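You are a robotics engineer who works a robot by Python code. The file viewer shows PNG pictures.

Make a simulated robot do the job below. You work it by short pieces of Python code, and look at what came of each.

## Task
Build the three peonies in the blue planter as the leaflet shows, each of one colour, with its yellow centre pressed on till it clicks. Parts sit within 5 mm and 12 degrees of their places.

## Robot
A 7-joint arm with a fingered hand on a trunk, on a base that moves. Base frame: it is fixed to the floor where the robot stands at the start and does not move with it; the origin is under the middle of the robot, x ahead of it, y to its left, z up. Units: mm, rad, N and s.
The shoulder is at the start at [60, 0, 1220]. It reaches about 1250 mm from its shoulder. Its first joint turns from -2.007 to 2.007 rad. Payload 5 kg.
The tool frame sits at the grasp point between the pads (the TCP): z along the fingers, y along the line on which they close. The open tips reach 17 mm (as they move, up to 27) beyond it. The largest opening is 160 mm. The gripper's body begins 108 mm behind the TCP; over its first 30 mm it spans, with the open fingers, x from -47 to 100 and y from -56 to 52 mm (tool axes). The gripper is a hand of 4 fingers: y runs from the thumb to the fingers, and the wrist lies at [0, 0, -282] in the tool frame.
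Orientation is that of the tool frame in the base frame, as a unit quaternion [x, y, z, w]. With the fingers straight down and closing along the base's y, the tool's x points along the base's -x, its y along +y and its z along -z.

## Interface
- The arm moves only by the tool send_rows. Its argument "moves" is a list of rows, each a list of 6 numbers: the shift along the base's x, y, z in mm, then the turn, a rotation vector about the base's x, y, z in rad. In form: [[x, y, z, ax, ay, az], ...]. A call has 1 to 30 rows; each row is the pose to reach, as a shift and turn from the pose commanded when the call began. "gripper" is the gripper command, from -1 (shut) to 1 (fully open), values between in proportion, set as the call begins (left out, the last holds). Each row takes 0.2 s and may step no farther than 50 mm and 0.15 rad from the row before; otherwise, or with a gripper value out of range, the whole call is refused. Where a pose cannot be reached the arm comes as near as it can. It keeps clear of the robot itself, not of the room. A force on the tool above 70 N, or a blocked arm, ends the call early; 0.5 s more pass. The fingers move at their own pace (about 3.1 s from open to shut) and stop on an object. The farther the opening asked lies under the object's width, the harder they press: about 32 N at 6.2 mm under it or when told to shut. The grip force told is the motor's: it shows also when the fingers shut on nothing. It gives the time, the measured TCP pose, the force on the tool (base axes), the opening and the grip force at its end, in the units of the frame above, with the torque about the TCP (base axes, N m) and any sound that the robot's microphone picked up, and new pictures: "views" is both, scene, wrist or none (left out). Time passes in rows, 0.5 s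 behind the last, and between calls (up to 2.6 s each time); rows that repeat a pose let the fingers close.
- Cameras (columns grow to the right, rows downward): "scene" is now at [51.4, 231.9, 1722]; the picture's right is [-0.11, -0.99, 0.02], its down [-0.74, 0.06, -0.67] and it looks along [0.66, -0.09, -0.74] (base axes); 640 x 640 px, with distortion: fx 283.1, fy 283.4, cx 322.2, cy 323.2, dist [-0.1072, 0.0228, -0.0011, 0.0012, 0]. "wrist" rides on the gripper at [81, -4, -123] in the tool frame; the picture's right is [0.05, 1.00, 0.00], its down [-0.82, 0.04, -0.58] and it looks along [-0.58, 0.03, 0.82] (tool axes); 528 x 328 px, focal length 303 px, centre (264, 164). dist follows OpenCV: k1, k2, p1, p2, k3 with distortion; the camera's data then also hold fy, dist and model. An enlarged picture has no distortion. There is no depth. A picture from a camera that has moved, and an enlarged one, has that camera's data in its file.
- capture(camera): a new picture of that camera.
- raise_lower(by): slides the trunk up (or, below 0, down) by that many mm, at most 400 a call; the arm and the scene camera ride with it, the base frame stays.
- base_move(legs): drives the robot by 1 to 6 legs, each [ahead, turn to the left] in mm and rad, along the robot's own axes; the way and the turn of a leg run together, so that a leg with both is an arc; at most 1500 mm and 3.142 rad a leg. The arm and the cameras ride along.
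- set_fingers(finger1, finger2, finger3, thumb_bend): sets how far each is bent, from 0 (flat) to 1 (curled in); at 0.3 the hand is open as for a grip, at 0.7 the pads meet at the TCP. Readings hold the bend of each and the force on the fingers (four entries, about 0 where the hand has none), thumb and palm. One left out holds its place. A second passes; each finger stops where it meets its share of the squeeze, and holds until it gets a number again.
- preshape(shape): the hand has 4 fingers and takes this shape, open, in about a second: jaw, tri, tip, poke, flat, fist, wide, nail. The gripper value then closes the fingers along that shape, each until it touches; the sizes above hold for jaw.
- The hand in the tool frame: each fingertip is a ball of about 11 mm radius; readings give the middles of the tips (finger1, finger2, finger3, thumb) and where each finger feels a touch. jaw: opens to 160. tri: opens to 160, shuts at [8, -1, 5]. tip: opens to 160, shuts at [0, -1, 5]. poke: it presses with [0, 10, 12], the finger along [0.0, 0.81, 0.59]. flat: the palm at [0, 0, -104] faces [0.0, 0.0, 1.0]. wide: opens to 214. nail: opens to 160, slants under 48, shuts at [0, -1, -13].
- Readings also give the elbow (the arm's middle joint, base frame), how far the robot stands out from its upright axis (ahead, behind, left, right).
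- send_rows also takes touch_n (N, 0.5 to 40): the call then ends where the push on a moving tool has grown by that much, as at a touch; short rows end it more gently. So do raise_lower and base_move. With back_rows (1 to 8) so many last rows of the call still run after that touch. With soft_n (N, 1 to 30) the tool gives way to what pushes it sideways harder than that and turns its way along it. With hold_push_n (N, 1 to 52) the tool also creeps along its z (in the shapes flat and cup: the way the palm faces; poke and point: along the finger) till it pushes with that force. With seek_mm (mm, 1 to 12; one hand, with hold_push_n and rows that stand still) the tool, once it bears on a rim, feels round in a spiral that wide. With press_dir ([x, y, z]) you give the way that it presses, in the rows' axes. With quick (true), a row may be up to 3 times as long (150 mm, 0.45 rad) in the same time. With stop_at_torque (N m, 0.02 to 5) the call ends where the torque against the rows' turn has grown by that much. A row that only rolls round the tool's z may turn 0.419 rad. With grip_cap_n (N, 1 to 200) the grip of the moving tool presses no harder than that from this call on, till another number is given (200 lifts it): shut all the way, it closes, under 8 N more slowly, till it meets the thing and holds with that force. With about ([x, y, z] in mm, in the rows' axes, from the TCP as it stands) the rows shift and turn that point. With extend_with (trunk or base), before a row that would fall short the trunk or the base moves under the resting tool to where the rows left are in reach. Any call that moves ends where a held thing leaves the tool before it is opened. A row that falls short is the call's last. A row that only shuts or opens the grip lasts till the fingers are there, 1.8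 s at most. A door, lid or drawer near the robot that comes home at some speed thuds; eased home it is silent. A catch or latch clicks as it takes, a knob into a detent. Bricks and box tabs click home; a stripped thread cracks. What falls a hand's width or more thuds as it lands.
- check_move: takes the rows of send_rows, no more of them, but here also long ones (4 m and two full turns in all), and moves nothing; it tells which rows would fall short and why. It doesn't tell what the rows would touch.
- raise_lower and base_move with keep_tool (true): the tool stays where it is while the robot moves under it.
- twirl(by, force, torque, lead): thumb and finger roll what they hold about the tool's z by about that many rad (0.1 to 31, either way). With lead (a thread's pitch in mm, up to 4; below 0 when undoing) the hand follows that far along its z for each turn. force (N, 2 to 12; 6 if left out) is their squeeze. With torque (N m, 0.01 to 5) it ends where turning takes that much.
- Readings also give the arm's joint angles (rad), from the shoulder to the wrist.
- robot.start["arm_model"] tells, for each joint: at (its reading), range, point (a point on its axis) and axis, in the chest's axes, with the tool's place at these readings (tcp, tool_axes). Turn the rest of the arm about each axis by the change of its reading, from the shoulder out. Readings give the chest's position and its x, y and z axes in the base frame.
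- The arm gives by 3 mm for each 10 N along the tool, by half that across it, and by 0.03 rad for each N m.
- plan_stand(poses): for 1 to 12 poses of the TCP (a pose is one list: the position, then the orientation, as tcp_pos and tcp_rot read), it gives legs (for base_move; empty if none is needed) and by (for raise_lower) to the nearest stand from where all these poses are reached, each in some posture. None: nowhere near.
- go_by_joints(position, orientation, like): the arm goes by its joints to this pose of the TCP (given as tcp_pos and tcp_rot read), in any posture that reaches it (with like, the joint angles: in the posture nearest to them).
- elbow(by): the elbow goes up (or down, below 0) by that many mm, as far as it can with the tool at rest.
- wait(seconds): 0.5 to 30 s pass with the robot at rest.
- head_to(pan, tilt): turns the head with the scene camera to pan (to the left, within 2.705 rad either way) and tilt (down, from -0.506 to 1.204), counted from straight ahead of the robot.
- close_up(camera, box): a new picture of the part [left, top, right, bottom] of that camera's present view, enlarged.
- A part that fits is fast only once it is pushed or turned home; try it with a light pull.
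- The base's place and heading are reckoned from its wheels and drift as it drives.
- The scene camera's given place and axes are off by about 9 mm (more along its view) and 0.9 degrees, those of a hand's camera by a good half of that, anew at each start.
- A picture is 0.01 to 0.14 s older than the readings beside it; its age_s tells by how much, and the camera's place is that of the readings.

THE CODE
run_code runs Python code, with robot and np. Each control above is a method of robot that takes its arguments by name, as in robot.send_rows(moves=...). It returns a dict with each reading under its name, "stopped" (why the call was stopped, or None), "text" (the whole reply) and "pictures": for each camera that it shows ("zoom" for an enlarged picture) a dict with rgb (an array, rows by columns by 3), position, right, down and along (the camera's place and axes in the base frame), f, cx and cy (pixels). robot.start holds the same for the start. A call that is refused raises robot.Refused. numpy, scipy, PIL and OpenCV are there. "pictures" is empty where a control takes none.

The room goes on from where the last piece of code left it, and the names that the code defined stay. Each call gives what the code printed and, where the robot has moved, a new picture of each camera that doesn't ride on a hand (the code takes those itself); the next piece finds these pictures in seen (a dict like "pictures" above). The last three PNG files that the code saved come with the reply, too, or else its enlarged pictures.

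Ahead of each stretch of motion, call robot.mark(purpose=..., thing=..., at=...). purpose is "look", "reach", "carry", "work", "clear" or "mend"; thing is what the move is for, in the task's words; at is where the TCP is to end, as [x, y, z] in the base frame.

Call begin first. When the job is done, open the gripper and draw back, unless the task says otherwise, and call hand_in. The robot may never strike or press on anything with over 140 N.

Request:
begin()

```text
The code runs in /workdir/runs/start0.
clock: 0.0
tcp_pos: [567.3, -290.1, 1102.2]
tcp_rot: [0.001, 1.0, -0.002, 0.002]
contact_force: [-0.4, 0.0, -0.4]
wrist_torque: [0.02, -0.03, -0.01]
gripper_width: 159.9
gripper_force: 0.1
shape: jaw
bend: [0.3, 0.3, 0.3, 0.3]
finger forces: [0.1, 0.0, 0.0, 0.0, 0.0, 0.1]
fingertips: [[29.5, 89.5, 6.8], [0.1, 90.0, 7.5], [-30.4, 89.7, 6.9], [0.2, -93.0, 4.0]]
joint angles: [0.979, 0.41, 0.483, 1.967, -0.222, 0.815, -1.948]
elbow: [207.5, -181.5, 1665.0]
trunk travel left (down, up): [-575.0, 415.0]
robot x, y, heading: [2.8, 3.3, -0.001]
stands out: [632.0, 309.0, 353.0, 399.0]
chest position: [17.4, 26.9, 1224.5]
chest axes: [[0.9999, -0.0003, -0.0138], [0.0, 0.9998, -0.0221], [0.0139, 0.0221, 0.9997]]
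head pan, tilt: [-0.106, 0.826]
at 0 s; pictures: scene
```

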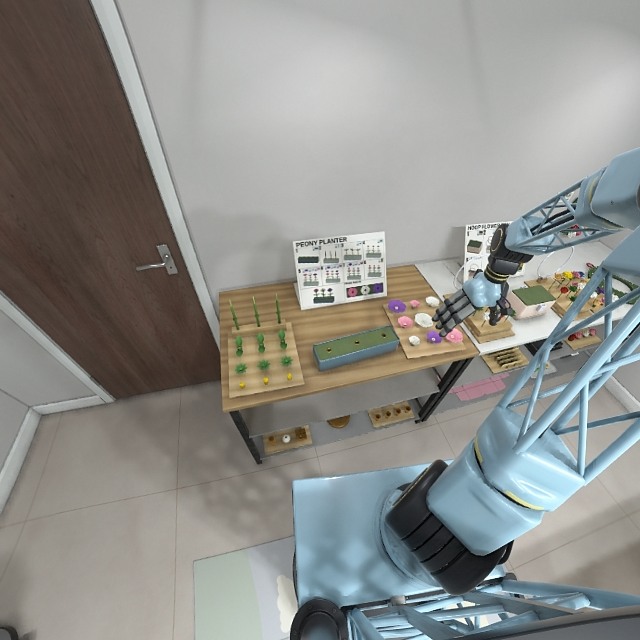

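```python
from PIL import Image
print(robot.start.keys())
print(robot.start['arm_model'])
def sv(p,name):
    Image.fromarray(p['rgb']).save(name)
r=robot.close_up(camera='scene',box=[285,220,395,320]); sv(r['pictures']['zoom'],'a.png'); print(r['text']); print({k:v for k,v in r['pictures']['zoom'].items() if k!='rgb'})
r=robot.close_up(camera='scene',box=[210,285,330,405]); sv(r['pictures']['zoom'],'b.png')
r=robot.close_up(camera='scene',box=[370,270,480,380]); sv(r['pictures']['zoom'],'c.png')
```

```text
dict_keys(['stopped', 'text', 'clock', 'tcp_pos', 'tcp_rot', 'contact_force', 'wrist_torque', 'gripper_width', 'gripper_force', 'shape', 'bend', 'finger forces', 'fingertips', 'joint angles', 'elbow', 'trunk travel left (down, up)', 'robot x, y, heading', 'stands out', 'chest position', 'chest axes', 'head pan, tilt', 'pictures', 'arm_model'])
{'at': [0.97878, 0.40963, 0.48276, 1.96699, -0.22235, 0.81472, -1.94779], 'range': [[-1.95477, 1.95477], [-0.31416, 2.70526], [-2.56563, 2.56563], [0.03491, 2.56563], [-2.86234, 2.86234], [-2.00713, 2.00713], [-3.00197, 3.00197]], 'point': [[44.6, -24.6, -105.4], [43.2, -26.9, -5.4], [74.6, -79.4, 131.2], [184.3, -219.5, 435.1], [309.5, -275.7, 366.0], [528.0, -351.0, 154.4], [530.1, -348.1, 84.5]], 'axis': [[0.0138, 0.0221, -0.9997], [0.8295, 0.5579, 0.0238], [0.2096, -0.3507, 0.9127], [0.4945, 0.8433, 0.2104], [0.6972, -0.2403, -0.6754], [0.3679, 0.9286, 0.0494], [0.0308, 0.0409, -0.9987]], 'slides': [False, False, False, False, False, False, False], 'tcp': [536.6, -339.5, -127.0], 'tool_axes': [[-0.9995, 0.0012, -0.0307], [0.0, 0.9992, 0.0409], [0.0308, 0.0409, -0.9987]]}
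5.71 times; it has an f, cx and cy of its own
{'position': array([  51.4,  231.9, 1722. ]), 'right': array([-0.1055, -0.9941,  0.0235]), 'down': array([-0.7406,  0.0628, -0.669 ]), 'along': array([ 0.6636, -0.088 , -0.7429]), 'f': 1617.6, 'cx': 216.2, 'cy': 629.3, 'age_s': 0.034}
at 0 s; pictures: a.png, b.png, c.png
```

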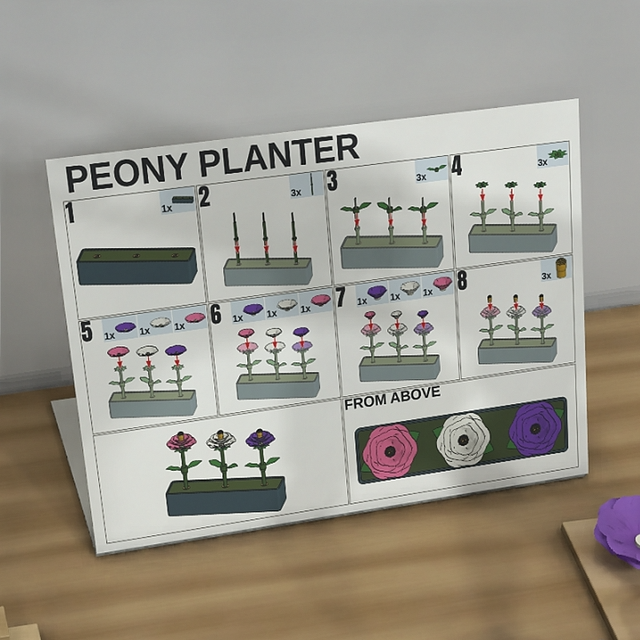

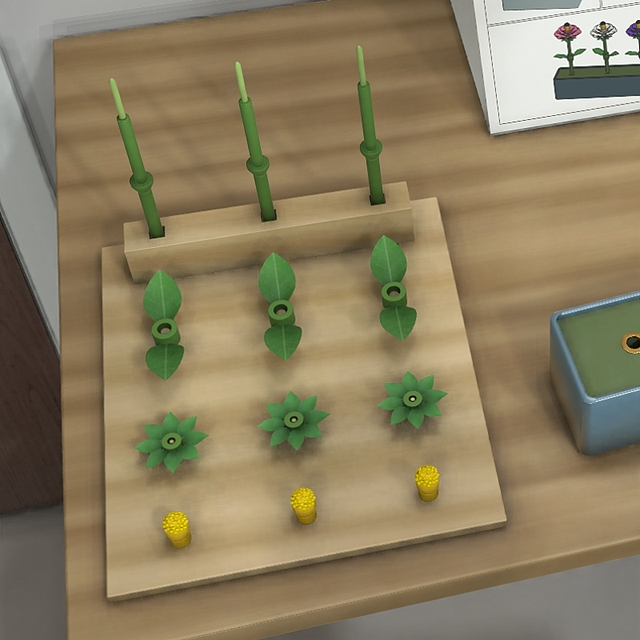

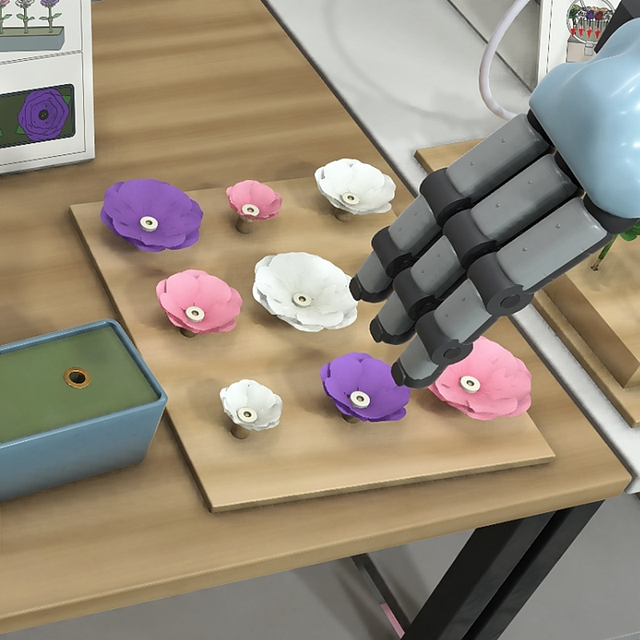

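```python
r=robot.close_up(camera='scene',box=[292,243,342,293]); sv(r['pictures']['zoom'],'a.png'); print(r['text'])
r=robot.close_up(camera='scene',box=[338,238,388,288]); sv(r['pictures']['zoom'],'b.png')
r=robot.close_up(camera='scene',box=[308,265,388,315]); sv(r['pictures']['zoom'],'c.png')
```

```text
12.65 times; it has an f, cx and cy of its own
at 0 s; pictures: a.png, b.png, c.png
```

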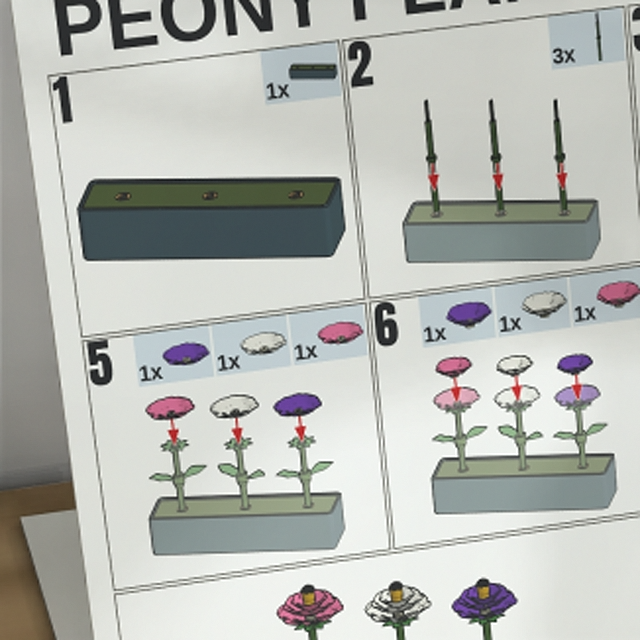

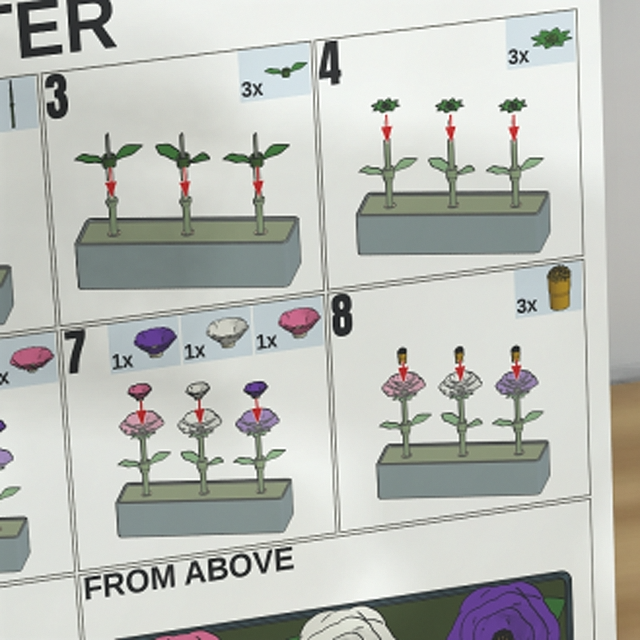

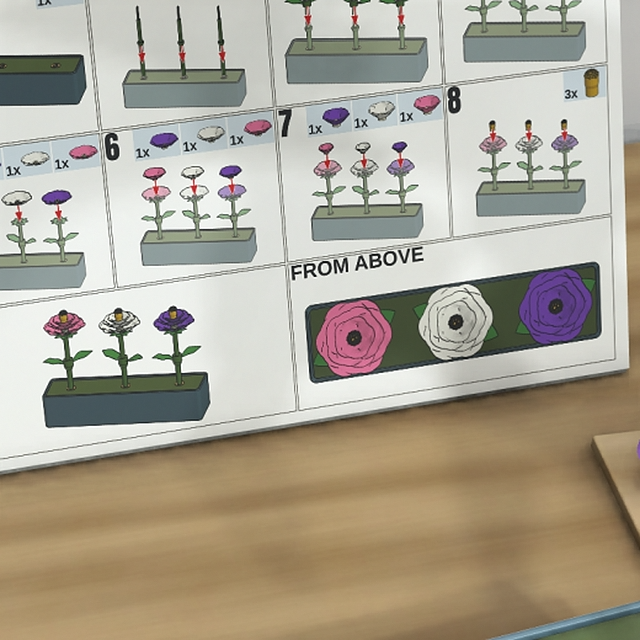

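```python
r=robot.close_up(camera='scene',box=[305,300,405,400]); sv(r['pictures']['zoom'],'a.png'); print(r['text'])
r=robot.capture(camera='wrist'); sv(r['pictures']['wrist'],'b.png'); print(r['text']); print({k:v for k,v in r['pictures']['wrist'].items() if k!='rgb'})
print({k:v for k,v in robot.start['pictures']['scene'].items() if k!='rgb'})
```

```text
6.30 times; it has an f, cx and cy of its own
taken
{'position': array([ 486. , -295.7, 1225.4]), 'right': array([-0.0492,  0.9988, -0.0034]), 'down': array([0.8137, 0.042 , 0.5797]), 'along': array([ 0.5791,  0.0258, -0.8148]), 'f': 302.9, 'cx': 264.0, 'cy': 164.0, 'age_s': 0.038}
{'position': array([  51.4,  231.9, 1722. ]), 'right': array([-0.1055, -0.9941,  0.0235]), 'down': array([-0.7406,  0.0628, -0.669 ]), 'along': array([ 0.6636, -0.088 , -0.7429]), 'f': 283.1, 'cx': 322.2, 'cy': 323.2, 'fy': 283.4, 'dist': array([-0.1072,  0.0228, -0.0011,  0.0012,  0.    ]), 'model': 'radial', 'age_s': 0.034}
at 0 s; pictures: a.png, b.png
```

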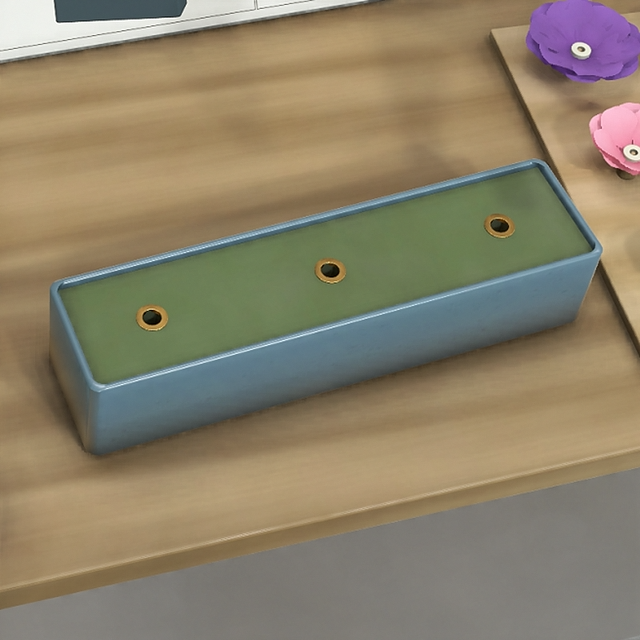

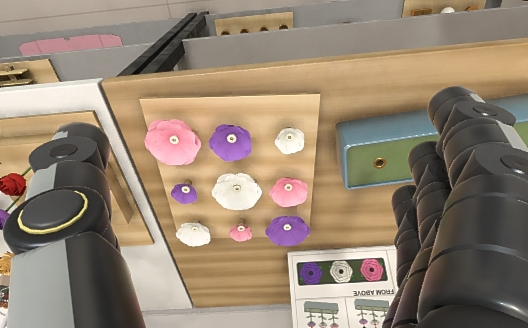

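```python
import cv2, pickle
P={}
def cu(cam,box,name):
    r=robot.close_up(camera=cam,box=box); p=r['pictures']['zoom']; P[name]=p; sv(p,name+'.png'); print(name,p['rgb'].shape,r['text'][:40]); return p
cu('wrist',[135,90,325,260],'w0')
cu('wrist',[285,245,395,328],'w1')
cu('wrist',[320,100,440,200],'w2')
```

```text
w0 (328, 528, 3) 1.93 times; it has an f, cx and cy of it
w1 (328, 528, 3) 3.95 times; it has an f, cx and cy of it
w2 (328, 528, 3) 3.28 times; it has an f, cx and cy of it
at 0 s; pictures: w0.png, w1.png, w2.png
```

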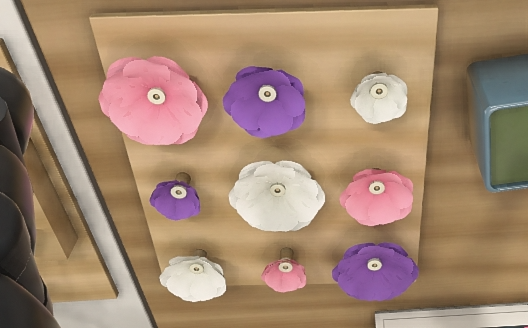

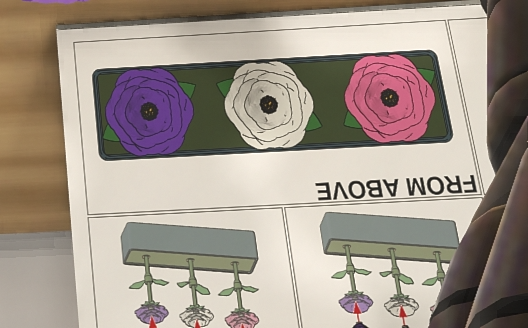

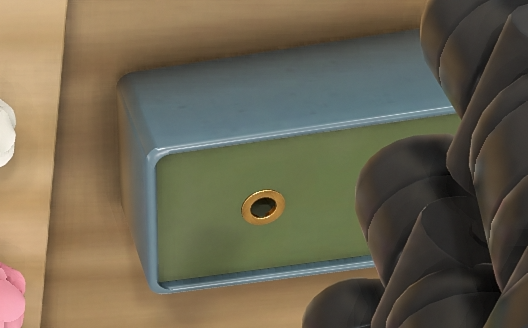

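```python
cu('wrist',[296,250,390,296],'w3')
cu('scene',[342,278,388,300],'s3')
cu('scene',[310,284,340,310],'s4')
```

```text
w3 (328, 528, 3) 5.62 times; it has an f, cx and cy of it
s3 (640, 640, 3) 13.76 times; it has an f, cx and cy of i
s4 (640, 640, 3) 13.76 times; it has an f, cx and cy of i
at 0 s; pictures: w3.png, s3.png, s4.png
```

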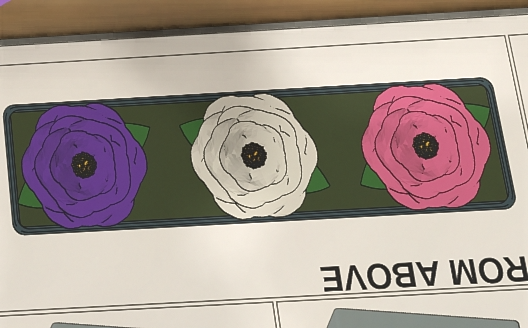

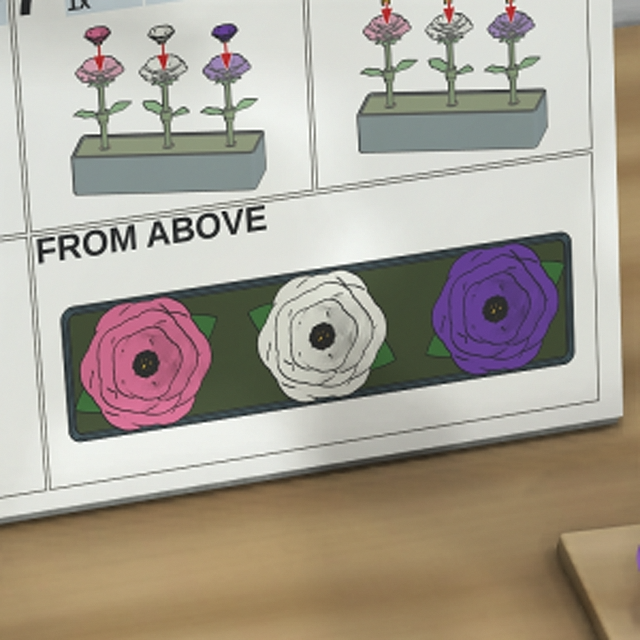

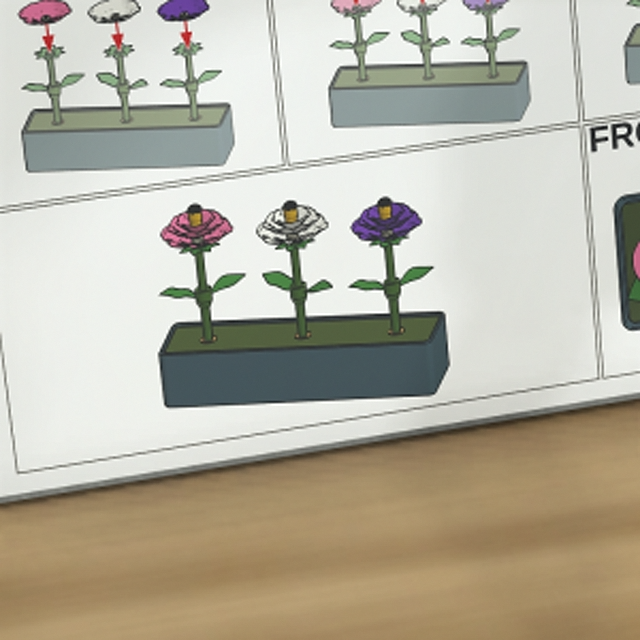

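```python
cu('scene',[222,290,287,340],'s5')
cu('scene',[228,330,298,395],'s6')
cu('scene',[382,290,452,350],'s7')
```

```text
s5 (640, 640, 3) 9.61 times; it has an f, cx and cy of it
s6 (640, 640, 3) 8.89 times; it has an f, cx and cy of it
s7 (640, 640, 3) 8.81 times; it has an f, cx and cy of it
at 0 s; pictures: s5.png, s6.png, s7.png
```

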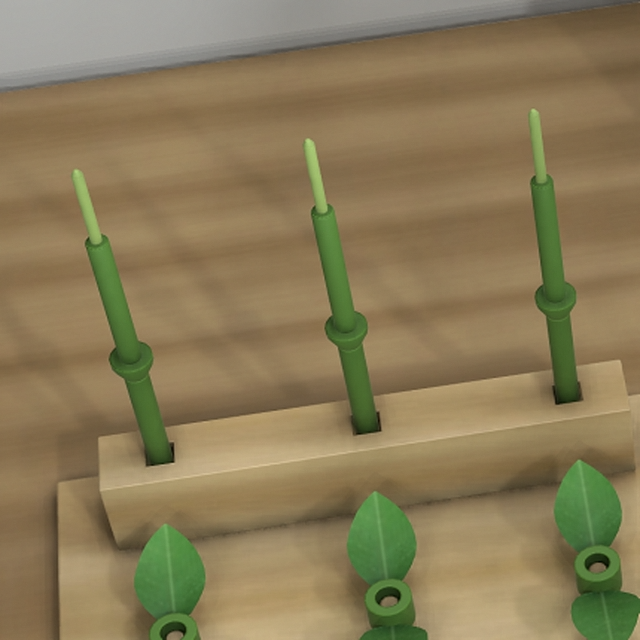

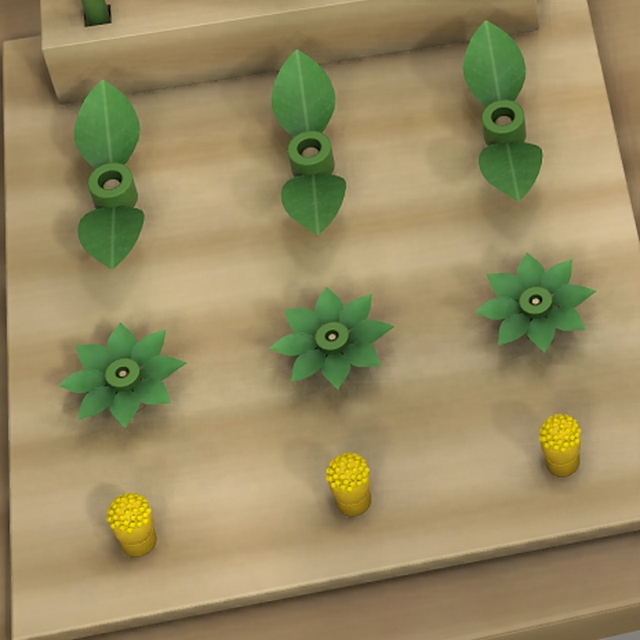

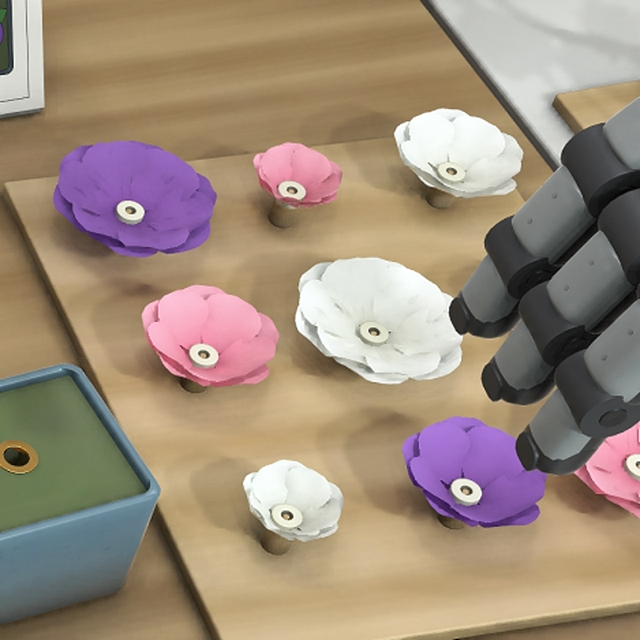

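```python
def ray(p,u,v):
    d=np.array(p['along'])+ (u-p['cx'])/p['f']*np.array(p['right'])+(v-p['cy'])/p.get('fy',p['f'])*np.array(p['down'])
    return np.array(p['position'],float), d/np.linalg.norm(d)
def tri(*rs):
    A=np.zeros((3,3));b=np.zeros(3)
    for o,d in rs:
        M=np.eye(3)-np.outer(d,d);A+=M;b+=M@o
    x=np.linalg.solve(A,b)
    e=[np.linalg.norm(np.cross(x-o,d)) for o,d in rs]
    return x,e
def onz(p,u,v,z):
    o,d=ray(p,u,v); return o+d*(z-o[2])/d[2]
def proj(p,X):
    d=np.array(X)-p['position']; z=d@p['along']
    return np.array([p['cx']+p['f']*(d@p['right'])/z,p['cy']+p['f']*(d@p['down'])/z])
np.set_printoptions(precision=1,suppress=True,linewidth=150)
pairs={'purL':((130,211),(374,264)),'pinkS':((291,190),(285,267)),'whM':((452,171),(197,268)),'pinkM':((203,355),(377,188)),'whL':((373,331),(278,189)),'whS':((286,516),(378,90)),'purM':((466,490),(267,93))}
for k,(a,b) in pairs.items():
    x,e=tri(ray(P['s7'],*a),ray(P['w0'],*b));print(k,x,np.round(e,1))
x,e=tri(ray(P['s7'],17,457),ray(P['w2'],263,207));print('hole',x,e)
x,e=tri(ray(P['s7'],5,182),ray(P['w0'],418,287));print('tray corner',x,e)
```

```text
purL [ 932.8 -229.6  809.1] [0.7 0.7]
pinkS [ 943.4 -320.8  807.3] [0.3 0.3]
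whM [ 950.1 -412.2  807.3] [0.5 0.5]
pinkM [ 829.4 -236.5  811.2] [0.3 0.3]
whL [ 838.2 -327.7  809.4] [1.2 1.2]
whS [ 727.  -245.3  810.4] [1. 1.]
purM [ 734.5 -336.2  810.5] [1.1 1.1]
hole [ 739.5 -110.7  854.1] [np.float64(0.11710229675161812), np.float64(0.11710229675141387)]
tray corner [ 976.1 -176.3  796.1] [np.float64(2.0351582323449535), np.float64(2.0351582323450326)]
at 0 s; pictures: none, as the robot has not moved
```

```python
from scipy.spatial.transform import Rotation as Rot
s=cu('scene',[305,300,405,400],'s8')
for uv in [(151,317),(330,271),(500,226)]: print('hole',onz(s,*uv,854))
for uv in [(51,284),(96,392),(603,253),(542,159)]: print('rim',onz(s,*uv,858))
for z in (775,785): print('foot',onz(s,96,455,z),'table edge',onz(s,0,590,z),onz(s,639,447,z))
for uv in [(160,454),(367,422),(567,392)]: print('sock',onz(P['s5'],*uv,825))
b=onz(P['s5'],367,422,825)
for uv in [(346,328),(322,211),(309,139)]:
    x,e=tri(ray(P['s5'],*uv),(b,np.array([0,0,1.])));print(x,e)
for uv in [(110,182),(310,150),(503,118)]: print('leaf',onz(P['s6'],*uv,820))
for uv in [(122,373),(332,336),(535,300)]: print('cal',onz(P['s6'],*uv,820))
for uv in [(129,511),(348,471),(560,431)]: print('cap',onz(P['s6'],*uv,825))
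def Rdown(yaw):
    # yaw: turn about base z from the start orientation
    return Rot.from_euler('z',yaw)*Rot.from_quat([0,1,0,0])
poses=[]
for p,y in [((930,490,930),0),((930,490,1020),0),((930,490,1020),1.57),((950,-412,820),0),((950,-412,900),1.57),((720,100,1100),1.57),((720,100,1100),-1.57),((640,450,820),0)]:
    poses.append(list(p)+list(Rdown(y).as_quat()))
print(robot.plan_stand(poses=poses)['text'])
```

```text
s8 (640, 640, 3) 6.30 times; it has an f, cx and cy of it
hole [687.7 118.6 854. ]
hole [713.    3.9 854. ]
hole [ 739.3 -110.8  854. ]
rim [714.9 176.9 858. ]
rim [634.  157.5 858. ]
rim [ 709.1 -168.2  858. ]
rim [ 789.3 -151.1  858. ]
foot [643.6 155.1 775. ] table edge [557.4 220.1 775. ] [ 618.5 -184.1  775. ]
foot [637.3 155.9 785. ] table edge [552.  220.2 785. ] [ 612.5 -179.7  785. ]
sock [851.  481.5 825. ]
sock [862.  393.8 825. ]
sock [872.4 306.9 825. ]
[862.  394.  884.8] [np.float64(0.1286828225018007), np.float64(0.1286828225019473)]
[862.1 393.7 953.1] [np.float64(0.13456914279071866), np.float64(0.1345691427907238)]
[862.2 393.2 992. ] [np.float64(0.6162671106344769), np.float64(0.6162671106346214)]
leaf [755.8 468.3 820. ]
leaf [766.2 381.1 820. ]
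leaf [777.  294.8 820. ]
cal [654.6 454.4 820. ]
cal [665.3 368.1 820. ]
cal [675.9 282.4 820. ]
cap [585.7 444.8 825. ]
cap [596.1 358.9 825. ]
cap [606.9 273.3 825. ]
legs: [[0.0, 0.321], [237.2, 0.0], [0.0, -0.321]]
by: 0.0
at 0 s; pictures: scene, s8.png
```

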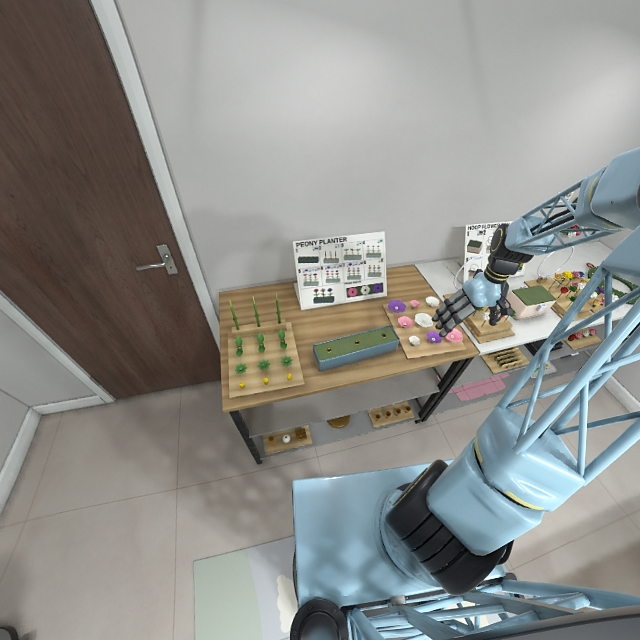

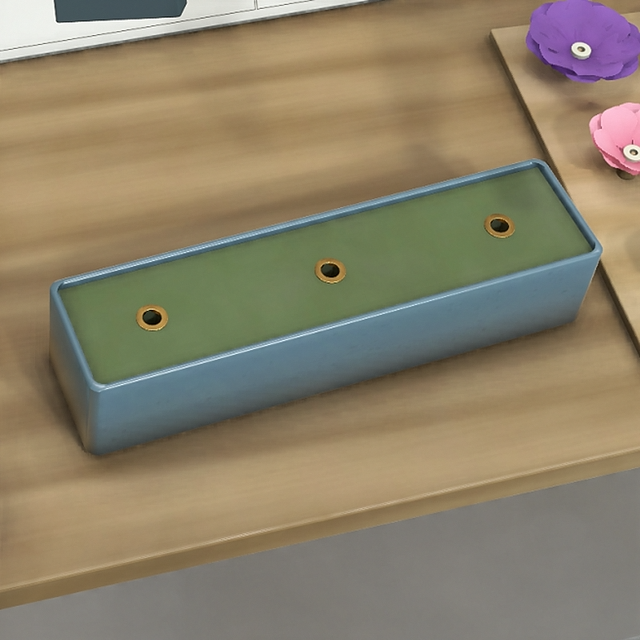

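```python
AM=robot.start['arm_model']
from scipy.optimize import least_squares
q0=np.array(AM['at']);RNG=np.array(AM['range'])
def fk(q,chest_p=None,chest_R=None):
    if chest_p is None: chest_p=np.array(robot.start['chest position']); chest_R=np.array(robot.start['chest axes']).T
    R=np.eye(3);t=np.zeros(3);pts=[]
    for i in range(7):
        a=np.array(AM['axis'][i]);a=a/np.linalg.norm(a);p=np.array(AM['point'][i])
        pts.append(R@p+t)
        Ri=Rot.from_rotvec(a*(q[i]-q0[i])).as_matrix()
        t=R@(p-Ri@p)+t;R=R@Ri
    tcp=R@np.array(AM['tcp'])+t;Rt=R@np.array(AM['tool_axes']).T
    return chest_p+chest_R@tcp,chest_R@Rt,[chest_p+chest_R@p for p in pts]
p,R,pts=fk(q0);print(p,R);print(np.array(pts))
print(np.linalg.norm(pts[3]-pts[1]),np.linalg.norm(pts[5]-pts[3]))
def ik(p,R,qs,off=np.zeros(3)):
    def f(q):
        a,b,_=fk(q);return np.r_[a+off-p,200*Rot.from_matrix(b@R.T).as_rotvec(),0.5*(q-qs)]
    s=least_squares(f,np.clip(qs,RNG[:,0]+.02,RNG[:,1]-.02),bounds=(RNG[:,0]+.01,RNG[:,1]-.01))
    return s.x,np.linalg.norm(s.fun[:6])
np.set_printoptions(precision=2)
for off in ([0,0,0],[100,0,0],[140,0,0]):
  print(off)
  for p,y in [((851,481,940),0),((851,481,1080),0),((950,-412,830),0),((950,-412,1080),0),((713,0,1080),-1.57),((713,0,1080),0),((585,445,820),0),((727,-245,820),0)]:
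    q,e=ik(np.array(p,float),Rdown(y).as_matrix(),q0,np.array(off,float));print('  ',p,y,q,round(e,1))
np.set_printoptions(precision=1)
sp=robot.start['pictures']['scene']
def undist(p,u,v):
    K=np.array([[p['f'],0,p['cx']],[0,p['fy'],p['cy']],[0,0,1]])
    x=cv2.undistortPoints(np.array([[[u,v]]],float),K,np.array(p['dist']))[0,0]
    d=p['along']+x[0]*p['right']+x[1]*p['down'];return np.array(p['position']),d/np.linalg.norm(d)
for uv,z in [((259,463),0),((418,422),0),((295,480),1100),((295,480),300),((223,411),780),((478,355),780),((220,293),780),((414,265),780),((301,310),780),((387,297),780)]:
    o,d=undist(sp,*uv);print(uv,o+d*(z-o[2])/d[2])
```

```text
[ 552.2 -315.5 1097.6] [[-1.  0.  0.]
 [ 0.  1.  0.]
 [-0.  0. -1.]]
[[  60.5   -0.  1119.1]
 [  60.5   -0.1 1219.1]
 [  93.8  -49.6 1356.4]
 [ 207.7 -183.  1661.8]
 [ 332.  -240.7 1592.2]
 [ 547.5 -320.8 1379.3]
 [ 548.6 -319.4 1309.4]]
501.07331537722115 462.8200957579288
[0, 0, 0]
   (851, 481, 940) 0 [-0.43  1.23  0.33  0.75 -0.33  1.2  -0.9 ] 0.0
   (851, 481, 1080) 0 [-0.43  1.12  0.36  0.66 -0.33  1.4  -0.91] 0.0
   (950, -412, 830) 0 [ 0.46  1.6   0.27  0.18 -0.28  1.32 -1.98] 12.9
   (950, -412, 1080) 0 [ 0.46  1.34  0.28  0.18 -0.27  1.56 -1.98] 15.5
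   (713, 0, 1080) -1.57 [ 0.11  0.51  0.14  1.79 -0.09  0.85  0.07] 0.0
   (713, 0, 1080) 0 [ 0.36  0.55  0.47  1.79 -0.31  0.88 -1.31] 0.0
   (585, 445, 820) 0 [-0.61  0.93  0.12  1.7  -0.2   0.52 -0.71] 0.0
   (727, -245, 820) 0 [ 0.52  0.97  0.24  1.64 -0.36  0.58 -1.65] 0.0
[100, 0, 0]
   (851, 481, 940) 0 [-0.44  1.02  0.32  1.2  -0.33  0.97 -0.77] 0.0
   (851, 481, 1080) 0 [-0.4   0.89  0.4   1.15 -0.33  1.17 -0.77] 0.0
   (950, -412, 830) 0 [ 0.61  1.26  0.31  0.93 -0.36  0.99 -1.89] 0.0
   (950, -412, 1080) 0 [ 0.64  1.    0.37  0.9  -0.33  1.28 -1.9 ] 0.0
   (713, 0, 1080) -1.57 [ 0.19  0.36  0.23  2.06 -0.12  0.74  0.11] 0.0
   (713, 0, 1080) 0 [ 0.45  0.39  0.54  2.06 -0.29  0.76 -1.31] 0.0
   (585, 445, 820) 0 [-0.78  0.86  0.03  1.91 -0.07  0.38 -0.7 ] 0.0
   (727, -245, 820) 0 [ 0.55  0.87  0.18  1.9  -0.36  0.4  -1.67] 0.0
[140, 0, 0]
   (851, 481, 940) 0 [-0.45  0.96  0.32  1.33 -0.33  0.91 -0.73] 0.0
   (851, 481, 1080) 0 [-0.4   0.82  0.42  1.28 -0.34  1.11 -0.72] 0.0
   (950, -412, 830) 0 [ 0.66  1.19  0.3   1.11 -0.36  0.9  -1.88] 0.0
   (950, -412, 1080) 0 [ 0.69  0.91  0.38  1.08 -0.32  1.2  -1.9 ] 0.0
   (713, 0, 1080) -1.57 [ 0.25  0.3   0.28  2.15 -0.13  0.71  0.12] 0.0
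   (713, 0, 1080) 0 [ 0.49  0.33  0.57  2.15 -0.27  0.72 -1.32] 0.0
   (585, 445, 820) 0 [-0.86  0.83  0.    1.98 -0.    0.33 -0.71] 0.0
   (727, -245, 820) 0 [ 0.56  0.83  0.15  2.   -0.35  0.33 -1.7 ] 0.0
(259, 463) [541.  506.8   0. ]
(418, 422) [ 691.2 -493.4    0. ]
(295, 480) [ 188.6  258.  1100. ]
(295, 480) [365.1 291.7 300. ]
(223, 411) [506.7 514.8 780. ]
(478, 355) [ 655.2 -521.4  780. ]
(220, 293) [1136.5  606.4  780. ]
(414, 265) [1289.4 -444.7  780. ]
(301, 310) [983.6 210.2 780. ]
(387, 297) [1039.2 -218.1  780. ]
at 0 s; pictures: none, as the robot has not moved
```

```python
robot.mark(purpose='reach',thing='stems and planter',at=[677,-290,1102])
r=robot.base_move(legs=[[110,0]])
print(r['text'])
last=r
```

```text
clock: 1.9
tcp_pos: [681.2, -291.1, 1102.5]
tcp_rot: [0.0, 1.0, -0.002, 0.001]
contact_force: [-0.2, 0.0, 0.5]
wrist_torque: [0.02, 0.0, -0.01]
gripper_width: 159.9
gripper_force: 0.0
shape: jaw
bend: [0.3, 0.3, 0.3, 0.3]
finger forces: [0.0, 0.0, 0.0, 0.1, 0.1, 0.0]
fingertips: [[30.3, 89.9, 6.2], [-0.6, 90.2, 5.9], [-30.4, 90.1, 6.4], [0.2, -93.0, 4.0]]
joint angles: [0.946, 0.368, 0.487, 2.002, -0.229, 0.808, -1.901]
elbow: [320.3, -165.3, 1671.3]
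trunk travel left (down, up): [-575.0, 415.0]
robot x, y, heading: [112.2, 0.9, 0.003]
stands out: [631.0, 309.0, 350.0, 400.0]
chest position: [131.2, 0.0, 1223.4]
chest axes: [[0.9999, 0.0027, -0.0143], [-0.0027, 1.0, 0.0005], [0.0143, -0.0004, 0.9999]]
head pan, tilt: [-0.106, 0.826]
at 2 s; pictures: scene
```

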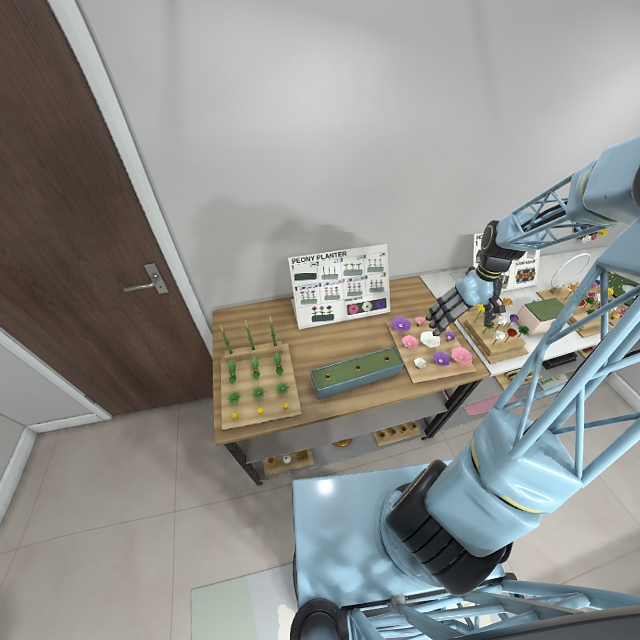

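```python
print({k:v for k,v in seen['scene'].items() if k!='rgb'})
print(fk(np.array(r['joint angles']),np.array(r['chest position']),np.array(r['chest axes']).T)[:2])
def cu(cam,box,name,save=True):
    r=robot.close_up(camera=cam,box=[float(b) for b in box]); p=r['pictures']['zoom']; p=dict(p); p['cam']=cam; p['tcp']=np.array(last['tcp_pos']); p['rot']=np.array(last['tcp_rot']); p['st']=STN
    P[name]=p
    if save: sv(p,name+'.png')
    return p
def cap(cam,name,save=True):
    r=robot.capture(camera=cam); p=dict(r['pictures'][cam]); p['cam']=cam; p['tcp']=np.array(last['tcp_pos']); p['rot']=np.array(last['tcp_rot']); p['st']=STN
    P[name]=p
    if save: sv(p,name+'.png')
    return p
STN=1
rr=robot.capture(camera='wrist'); print(rr.keys())
p=cap('wrist','w10')
np.set_printoptions(precision=4)
print({k:v for k,v in p.items() if k!='rgb'})
np.set_printoptions(precision=1)
cu('scene',[205,310,315,420],'s10'); cu('scene',[380,300,485,405],'s11')
```

```text
{'position': array([ 165.4,  193.1, 1723.8]), 'right': array([-0.1, -1. ,  0. ]), 'down': array([-0.7,  0.1, -0.7]), 'along': array([ 0.7, -0.1, -0.7]), 'f': 283.1, 'cx': 322.2, 'cy': 323.2, 'fy': 283.4, 'dist': array([-0.1,  0. , -0. ,  0. ,  0. ]), 'model': 'radial', 'age_s': 0.035}
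(array([ 666. , -314.4, 1098.9]), array([[-1., -0.,  0.],
       [-0.,  1.,  0.],
       [-0.,  0., -1.]]))
dict_keys(['stopped', 'text', 'taken', 'pictures'])
{'position': array([ 599.1, -294.6, 1225.2]), 'right': array([-0.0532,  0.9986, -0.0038]), 'down': array([0.8145, 0.0456, 0.5783]), 'along': array([ 0.5777,  0.0277, -0.8158]), 'f': 302.9, 'cx': 264.0, 'cy': 164.0, 'age_s': 0.039, 'cam': 'wrist', 'tcp': array([ 681.2, -291.1, 1102.5]), 'rot': array([ 0.   ,  1.   , -0.002,  0.001]), 'st': 1}
at 2 s; pictures: w10.png, s10.png, s11.png
```

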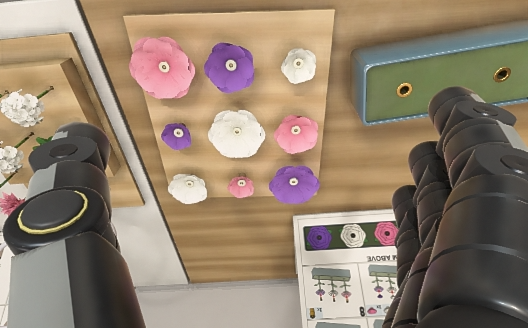

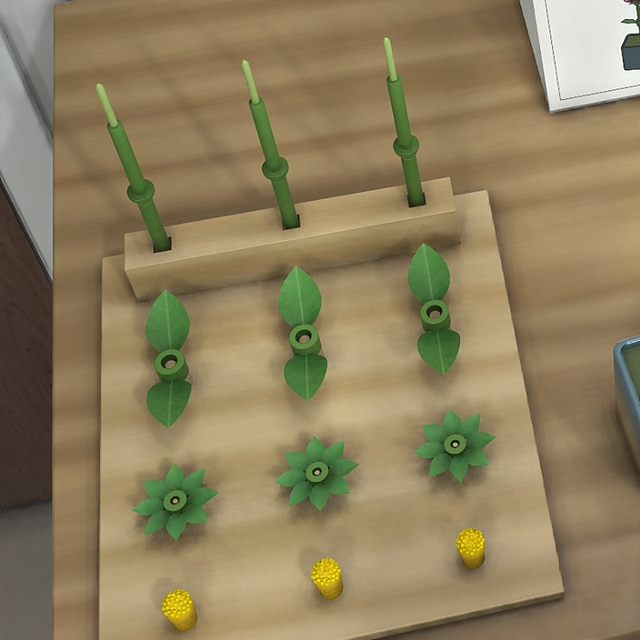

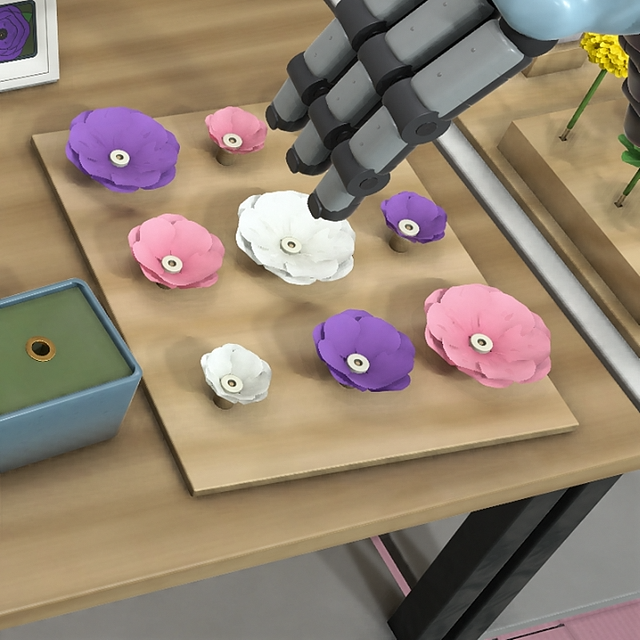

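```python
def projfull(p,X):
    d=np.array(X,float)-p['position']; z=d@p['along']; x=(d@p['right'])/z; y=(d@p['down'])/z
    if 'dist' in p:
        k1,k2,p1,p2,k3=p['dist']; r2=x*x+y*y; g=1+k1*r2+k2*r2*r2+k3*r2**3
        x,y=x*g+2*p1*x*y+p2*(r2+2*x*x), y*g+p1*(r2+2*y*y)+2*p2*x*y
    return np.array([p['cx']+p['f']*x,p['cy']+p.get('fy',p['f'])*y])
def zoom_at(cam,full,X,name,half=None,save=False):
    u,v=projfull(full,X)
    if cam=='wrist':
        hw=half or 44; hh=hw*328/528; W,H=528,328
    else:
        hw=half or 53; hh=hw; W,H=640,640
    u=np.clip(u,hw,W-hw); v=np.clip(v,hh,H-hh)
    return cu(cam,[u-hw,v-hh,u+hw,v+hh],name,save)
def crop(p,X,h=40,s=3,uv=None):
    u,v=proj(p,X) if uv is None else uv
    u=int(round(u));v=int(round(v))
    im=np.pad(p['rgb'],((h,h),(h,h),(0,0)))
    u=np.clip(u,0,p['rgb'].shape[1]-1);v=np.clip(v,0,p['rgb'].shape[0]-1)
    return cv2.resize(im[v:v+2*h,u:u+2*h],None,fx=s,fy=s,interpolation=cv2.INTER_CUBIC),(u-h,v-h)
def sheet(ims,name,cols=4):
    h=max(i.shape[0] for i in ims);w=max(i.shape[1] for i in ims)
    rows=(len(ims)+cols-1)//cols
    o=np.zeros((rows*h,cols*w,3),np.uint8)
    for k,i in enumerate(ims): o[k//cols*h:k//cols*h+i.shape[0],k%cols*w:k%cols*w+i.shape[1]]=i
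    Image.fromarray(o).save(name)
sf=cap('scene','sfull1',False)
wuv={'pinkL':(164,67),'purM':(231,65),'whS':(298,65),'purS':(178,133),'whL':(237,131),'pinkM':(297,133),'whM':(189,184),'pinkS':(241,183),'purL':(293,182),'h3':(404,89),'h2':(502,74)}
suv={'pinkL':(481,342),'purM':(358,363),'whS':(231,384),'purS':(408,227),'whL':(291,245),'pinkM':(172,264),'pinkS':(231,140),'purL':(119,157),'h3':(40,348)}
X={}
for k in wuv:
    if k in suv:
        X[k],e=tri(ray(P['w10'],*wuv[k]),ray(P['s11'],*suv[k]));print(k,X[k],np.round(e,1))
X['whM']=onz(P['w10'],*wuv['whM'],X['pinkS'][2]);X['h2']=onz(P['w10'],*wuv['h2'],X['h3'][2]);X['h1']=2*X['h2']-X['h3']
ims=[]
for k in wuv:
    p=zoom_at('wrist',P['w10'],X[k],'w1_'+k); ims.append(crop(p,X[k],60,2)[0])
sheet(ims,'a.png')
ims=[]
for k in list(suv)+['h2','h1']:
    p=zoom_at('scene',sf,X[k],'s1_'+k); ims.append(crop(p,X[k],30,4)[0])
sheet(ims,'b.png')
```

```text
pinkL [ 737.6 -423.7  814.5] [1.5 1.5]
purM [ 729.7 -333.3  814.9] [1. 1.]
whS [ 724.5 -243.3  812.7] [0. 0.]
purS [ 843.6 -418.5  808.4] [1.4 1.4]
whL [ 832.5 -325.3  813. ] [1.6 1.6]
pinkM [ 825.5 -233.5  816.6] [1.5 1.5]
pinkS [ 939.7 -318.8  807.7] [1.2 1.2]
purL [ 929.3 -227.7  810.9] [0.9 0.9]
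h3 [ 736.2 -109.5  854.8] [1.6 1.6]
at 2 s; pictures: a.png, b.png
```

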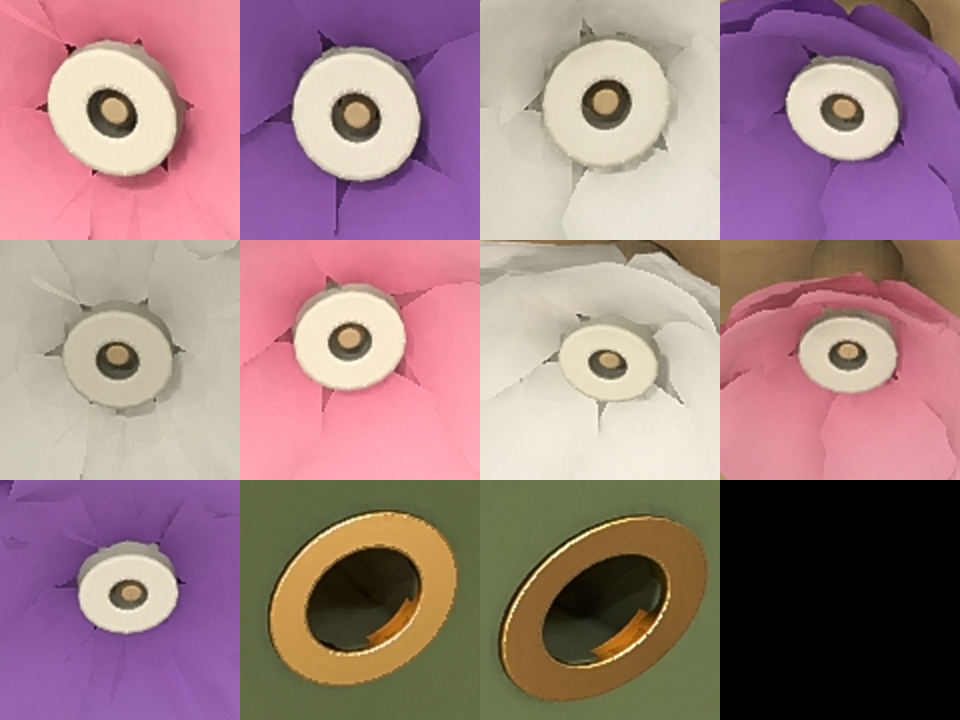

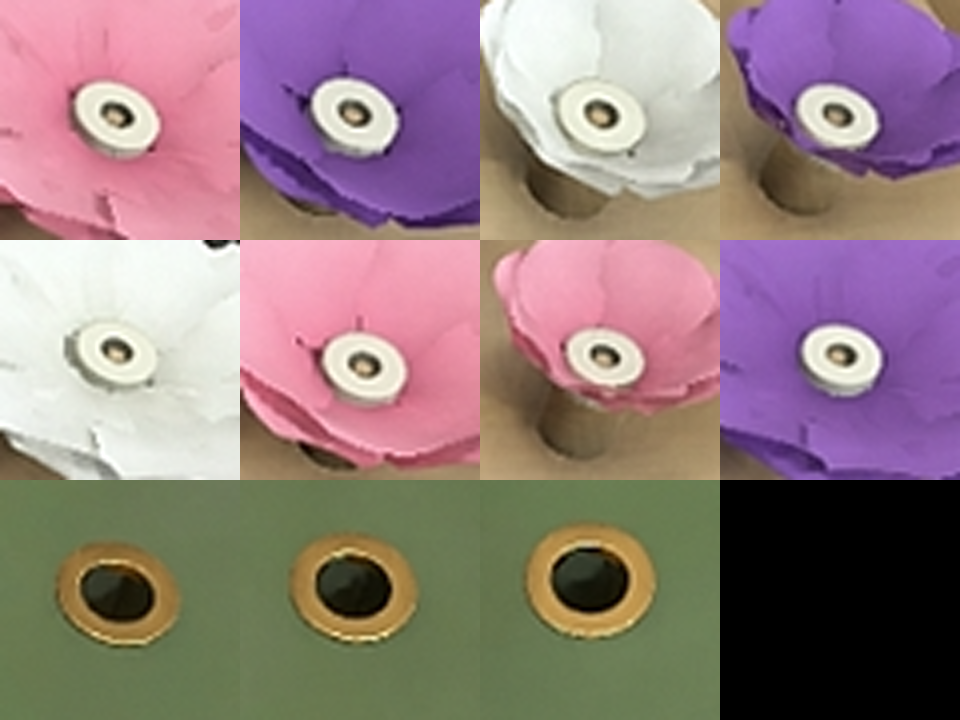

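```python
from scipy.ndimage import map_coordinates, gaussian_filter
def projN(p,Xs):
    d=np.asarray(Xs,float)-p['position']; z=d@p['along']
    return np.stack([p['cx']+p['f']*(d@p['right'])/z,p['cy']+p['f']*(d@p['down'])/z],-1)
def basis(n):
    n=np.array(n,float);n/=np.linalg.norm(n);a=np.cross([0,1,0],n);a/=np.linalg.norm(a);return a,np.cross(n,a),n
def fitcirc(p,Xc,r,n=(0,0,1),win=(1.5,0.8,0.5),sign=0,arc=None,fixr=False,sig=0.8):
    im=p['rgb'].astype(float); im=np.stack([gaussian_filter(im[...,c],sig) for c in range(3)],-1)
    a,b,n=basis(n); c=np.array(Xc,float)
    th=np.linspace(0,2*np.pi,90,endpoint=False) if arc is None else np.linspace(arc[0],arc[1],70)
    D=np.cos(th)[:,None]*a+np.sin(th)[:,None]*b
    for w in win:
        rs=np.linspace(r-w,r+w,41)
        uv=projN(p,c+D[:,None,:]*rs[None,:,None])
        val=np.stack([map_coordinates(im[...,k],[uv[...,1],uv[...,0]],order=1,mode='nearest') for k in range(3)],-1)
        g=np.gradient(val,axis=1)
        if sign==0: G=np.linalg.norm(g,axis=-1)
        elif np.isscalar(sign): G=sign*g.sum(-1)
        else: G=g@np.array(sign,float)
        G=np.maximum(G,0)
        Gm=G.max(1,keepdims=True); Wt=np.maximum(G-0.7*Gm,0)
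        i=G.argmax(1); Wt=Wt*(np.abs(np.arange(41)[None]-i[:,None])<10)
        rr=(Wt*rs).sum(1)/(Wt.sum(1)+1e-9); ok=(Gm[:,0]>0.25*np.median(Gm))&(Wt.sum(1)>0)
        pts=np.stack([np.cos(th),np.sin(th)],-1)*rr[:,None]; pts=pts[ok]
        s=least_squares(lambda x:np.linalg.norm(pts-x[:2],axis=1)-(r if fixr else x[2]),[0,0,r],loss='cauchy',f_scale=0.12)
        c=c+s.x[0]*a+s.x[1]*b; r=r if fixr else s.x[2]
    return c,r,np.median(np.abs(s.fun))
def drawc(p,c,r,n=(0,0,1),h=60,s=2,extra=()):
    im,(u0,v0)=crop(p,c,h,s); im=im.copy(); a,b,n=basis(n)
    th=np.linspace(0,2*np.pi,24,endpoint=False)
    for cc,rr in [(c,r)]+list(extra):
        for q in list(projN(p,cc+rr*(np.cos(th)[:,None]*a+np.sin(th)[:,None]*b)))+[proj(p,cc)]:
            cv2.circle(im,(int((q[0]-u0+.5)*s),int((q[1]-v0+.5)*s)),1,(255,0,0),-1)
    return im
OBS=[]  # (picture, point, u, v)
def seed(p,Xc,uvc,h,s):  # a point read off a crop
    u,v=proj(p,Xc); return np.array([round(u)-h+uvc[0]/s,round(v)-h+uvc[1]/s])
cw=[(113,108),(357-240,114),(607-480,101),(844-720,109),(117,358-240),(350-240,340-240),(608-480,361-240),(848-720,354-240),(128,593-480),(363-240,599-480),(603-480,609-480)]
cs=[(118,116),(354-240,114),(601-480,116),(839-720,116),(116,353-240),(365-240,366-240),(605-480,356-240),(843-720,356-240),(118,593-480),(354-240,587-480),(591-480,581-480)]
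for pre,keys,cc,h,s_,nm in (('w1_',list(wuv),cw,60,2,'a.png'),('s1_',list(suv)+['h2','h1'],cs,30,4,'b.png')):
    ims=[]
    for k,uvc in zip(keys,cc):
        p=P[pre+k]; c0=onz(p,*seed(p,X[k],uvc,h,s_),X[k][2])
        if k[0]=='h': c,r_,e=fitcirc(p,c0,10,sign=(-1,0.7,0),win=(1.2,.8))
        else: c,r_,e=fitcirc(p,c0,8,win=(.9,.6))
        print(pre+k,c,round(r_,2),round(e,2)); ims.append(drawc(p,c,r_,h=h,s=s_)); OBS.append((pre+k,k,*proj(p,c)))
    sheet(ims,nm)
```

```text
w1_pinkL [ 736.2 -424.1  814.5] 7.64 0.16
w1_purM [ 729.3 -333.9  814.9] 7.14 0.03
w1_whS [ 722.5 -243.   812.7] 7.0 0.05
w1_purS [ 842.2 -418.2  808.4] 7.24 0.04
w1_whL [ 832.2 -325.7  813. ] 6.99 0.05
w1_pinkM [ 822.6 -235.3  816.6] 7.05 0.03
w1_whM [ 945.9 -410.   807.7] 7.1 0.05
w1_pinkS [ 938.5 -317.8  807.7] 7.15 0.04
w1_purL [ 928.  -226.8  810.9] 7.23 0.02
w1_h3 [ 736.1 -109.3  854.8] 9.59 0.03
w1_h2 [709.9   4.8 854.8] 9.67 0.03
s1_pinkL [ 738.8 -423.3  814.5] 7.12 0.1
s1_purM [ 731.4 -332.9  814.9] 7.13 0.12
s1_whS [ 724.7 -242.9  812.7] 7.89 0.17
s1_purS [ 845.2 -418.8  808.4] 7.28 0.14
s1_whL [ 833.3 -325.4  813. ] 7.52 0.2
s1_pinkM [ 824.3 -233.7  816.6] 7.12 0.1
s1_pinkS [ 941.1 -320.   807.7] 7.13 0.09
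s1_purL [ 930.5 -228.4  810.9] 7.21 0.1
s1_h3 [ 737.8 -109.5  854.8] 9.56 0.13
s1_h2 [711.7   4.7 854.8] 9.62 0.09
s1_h1 [685.3 119.1 854.8] 9.57 0.07
at 2 s; pictures: a.png, b.png
```

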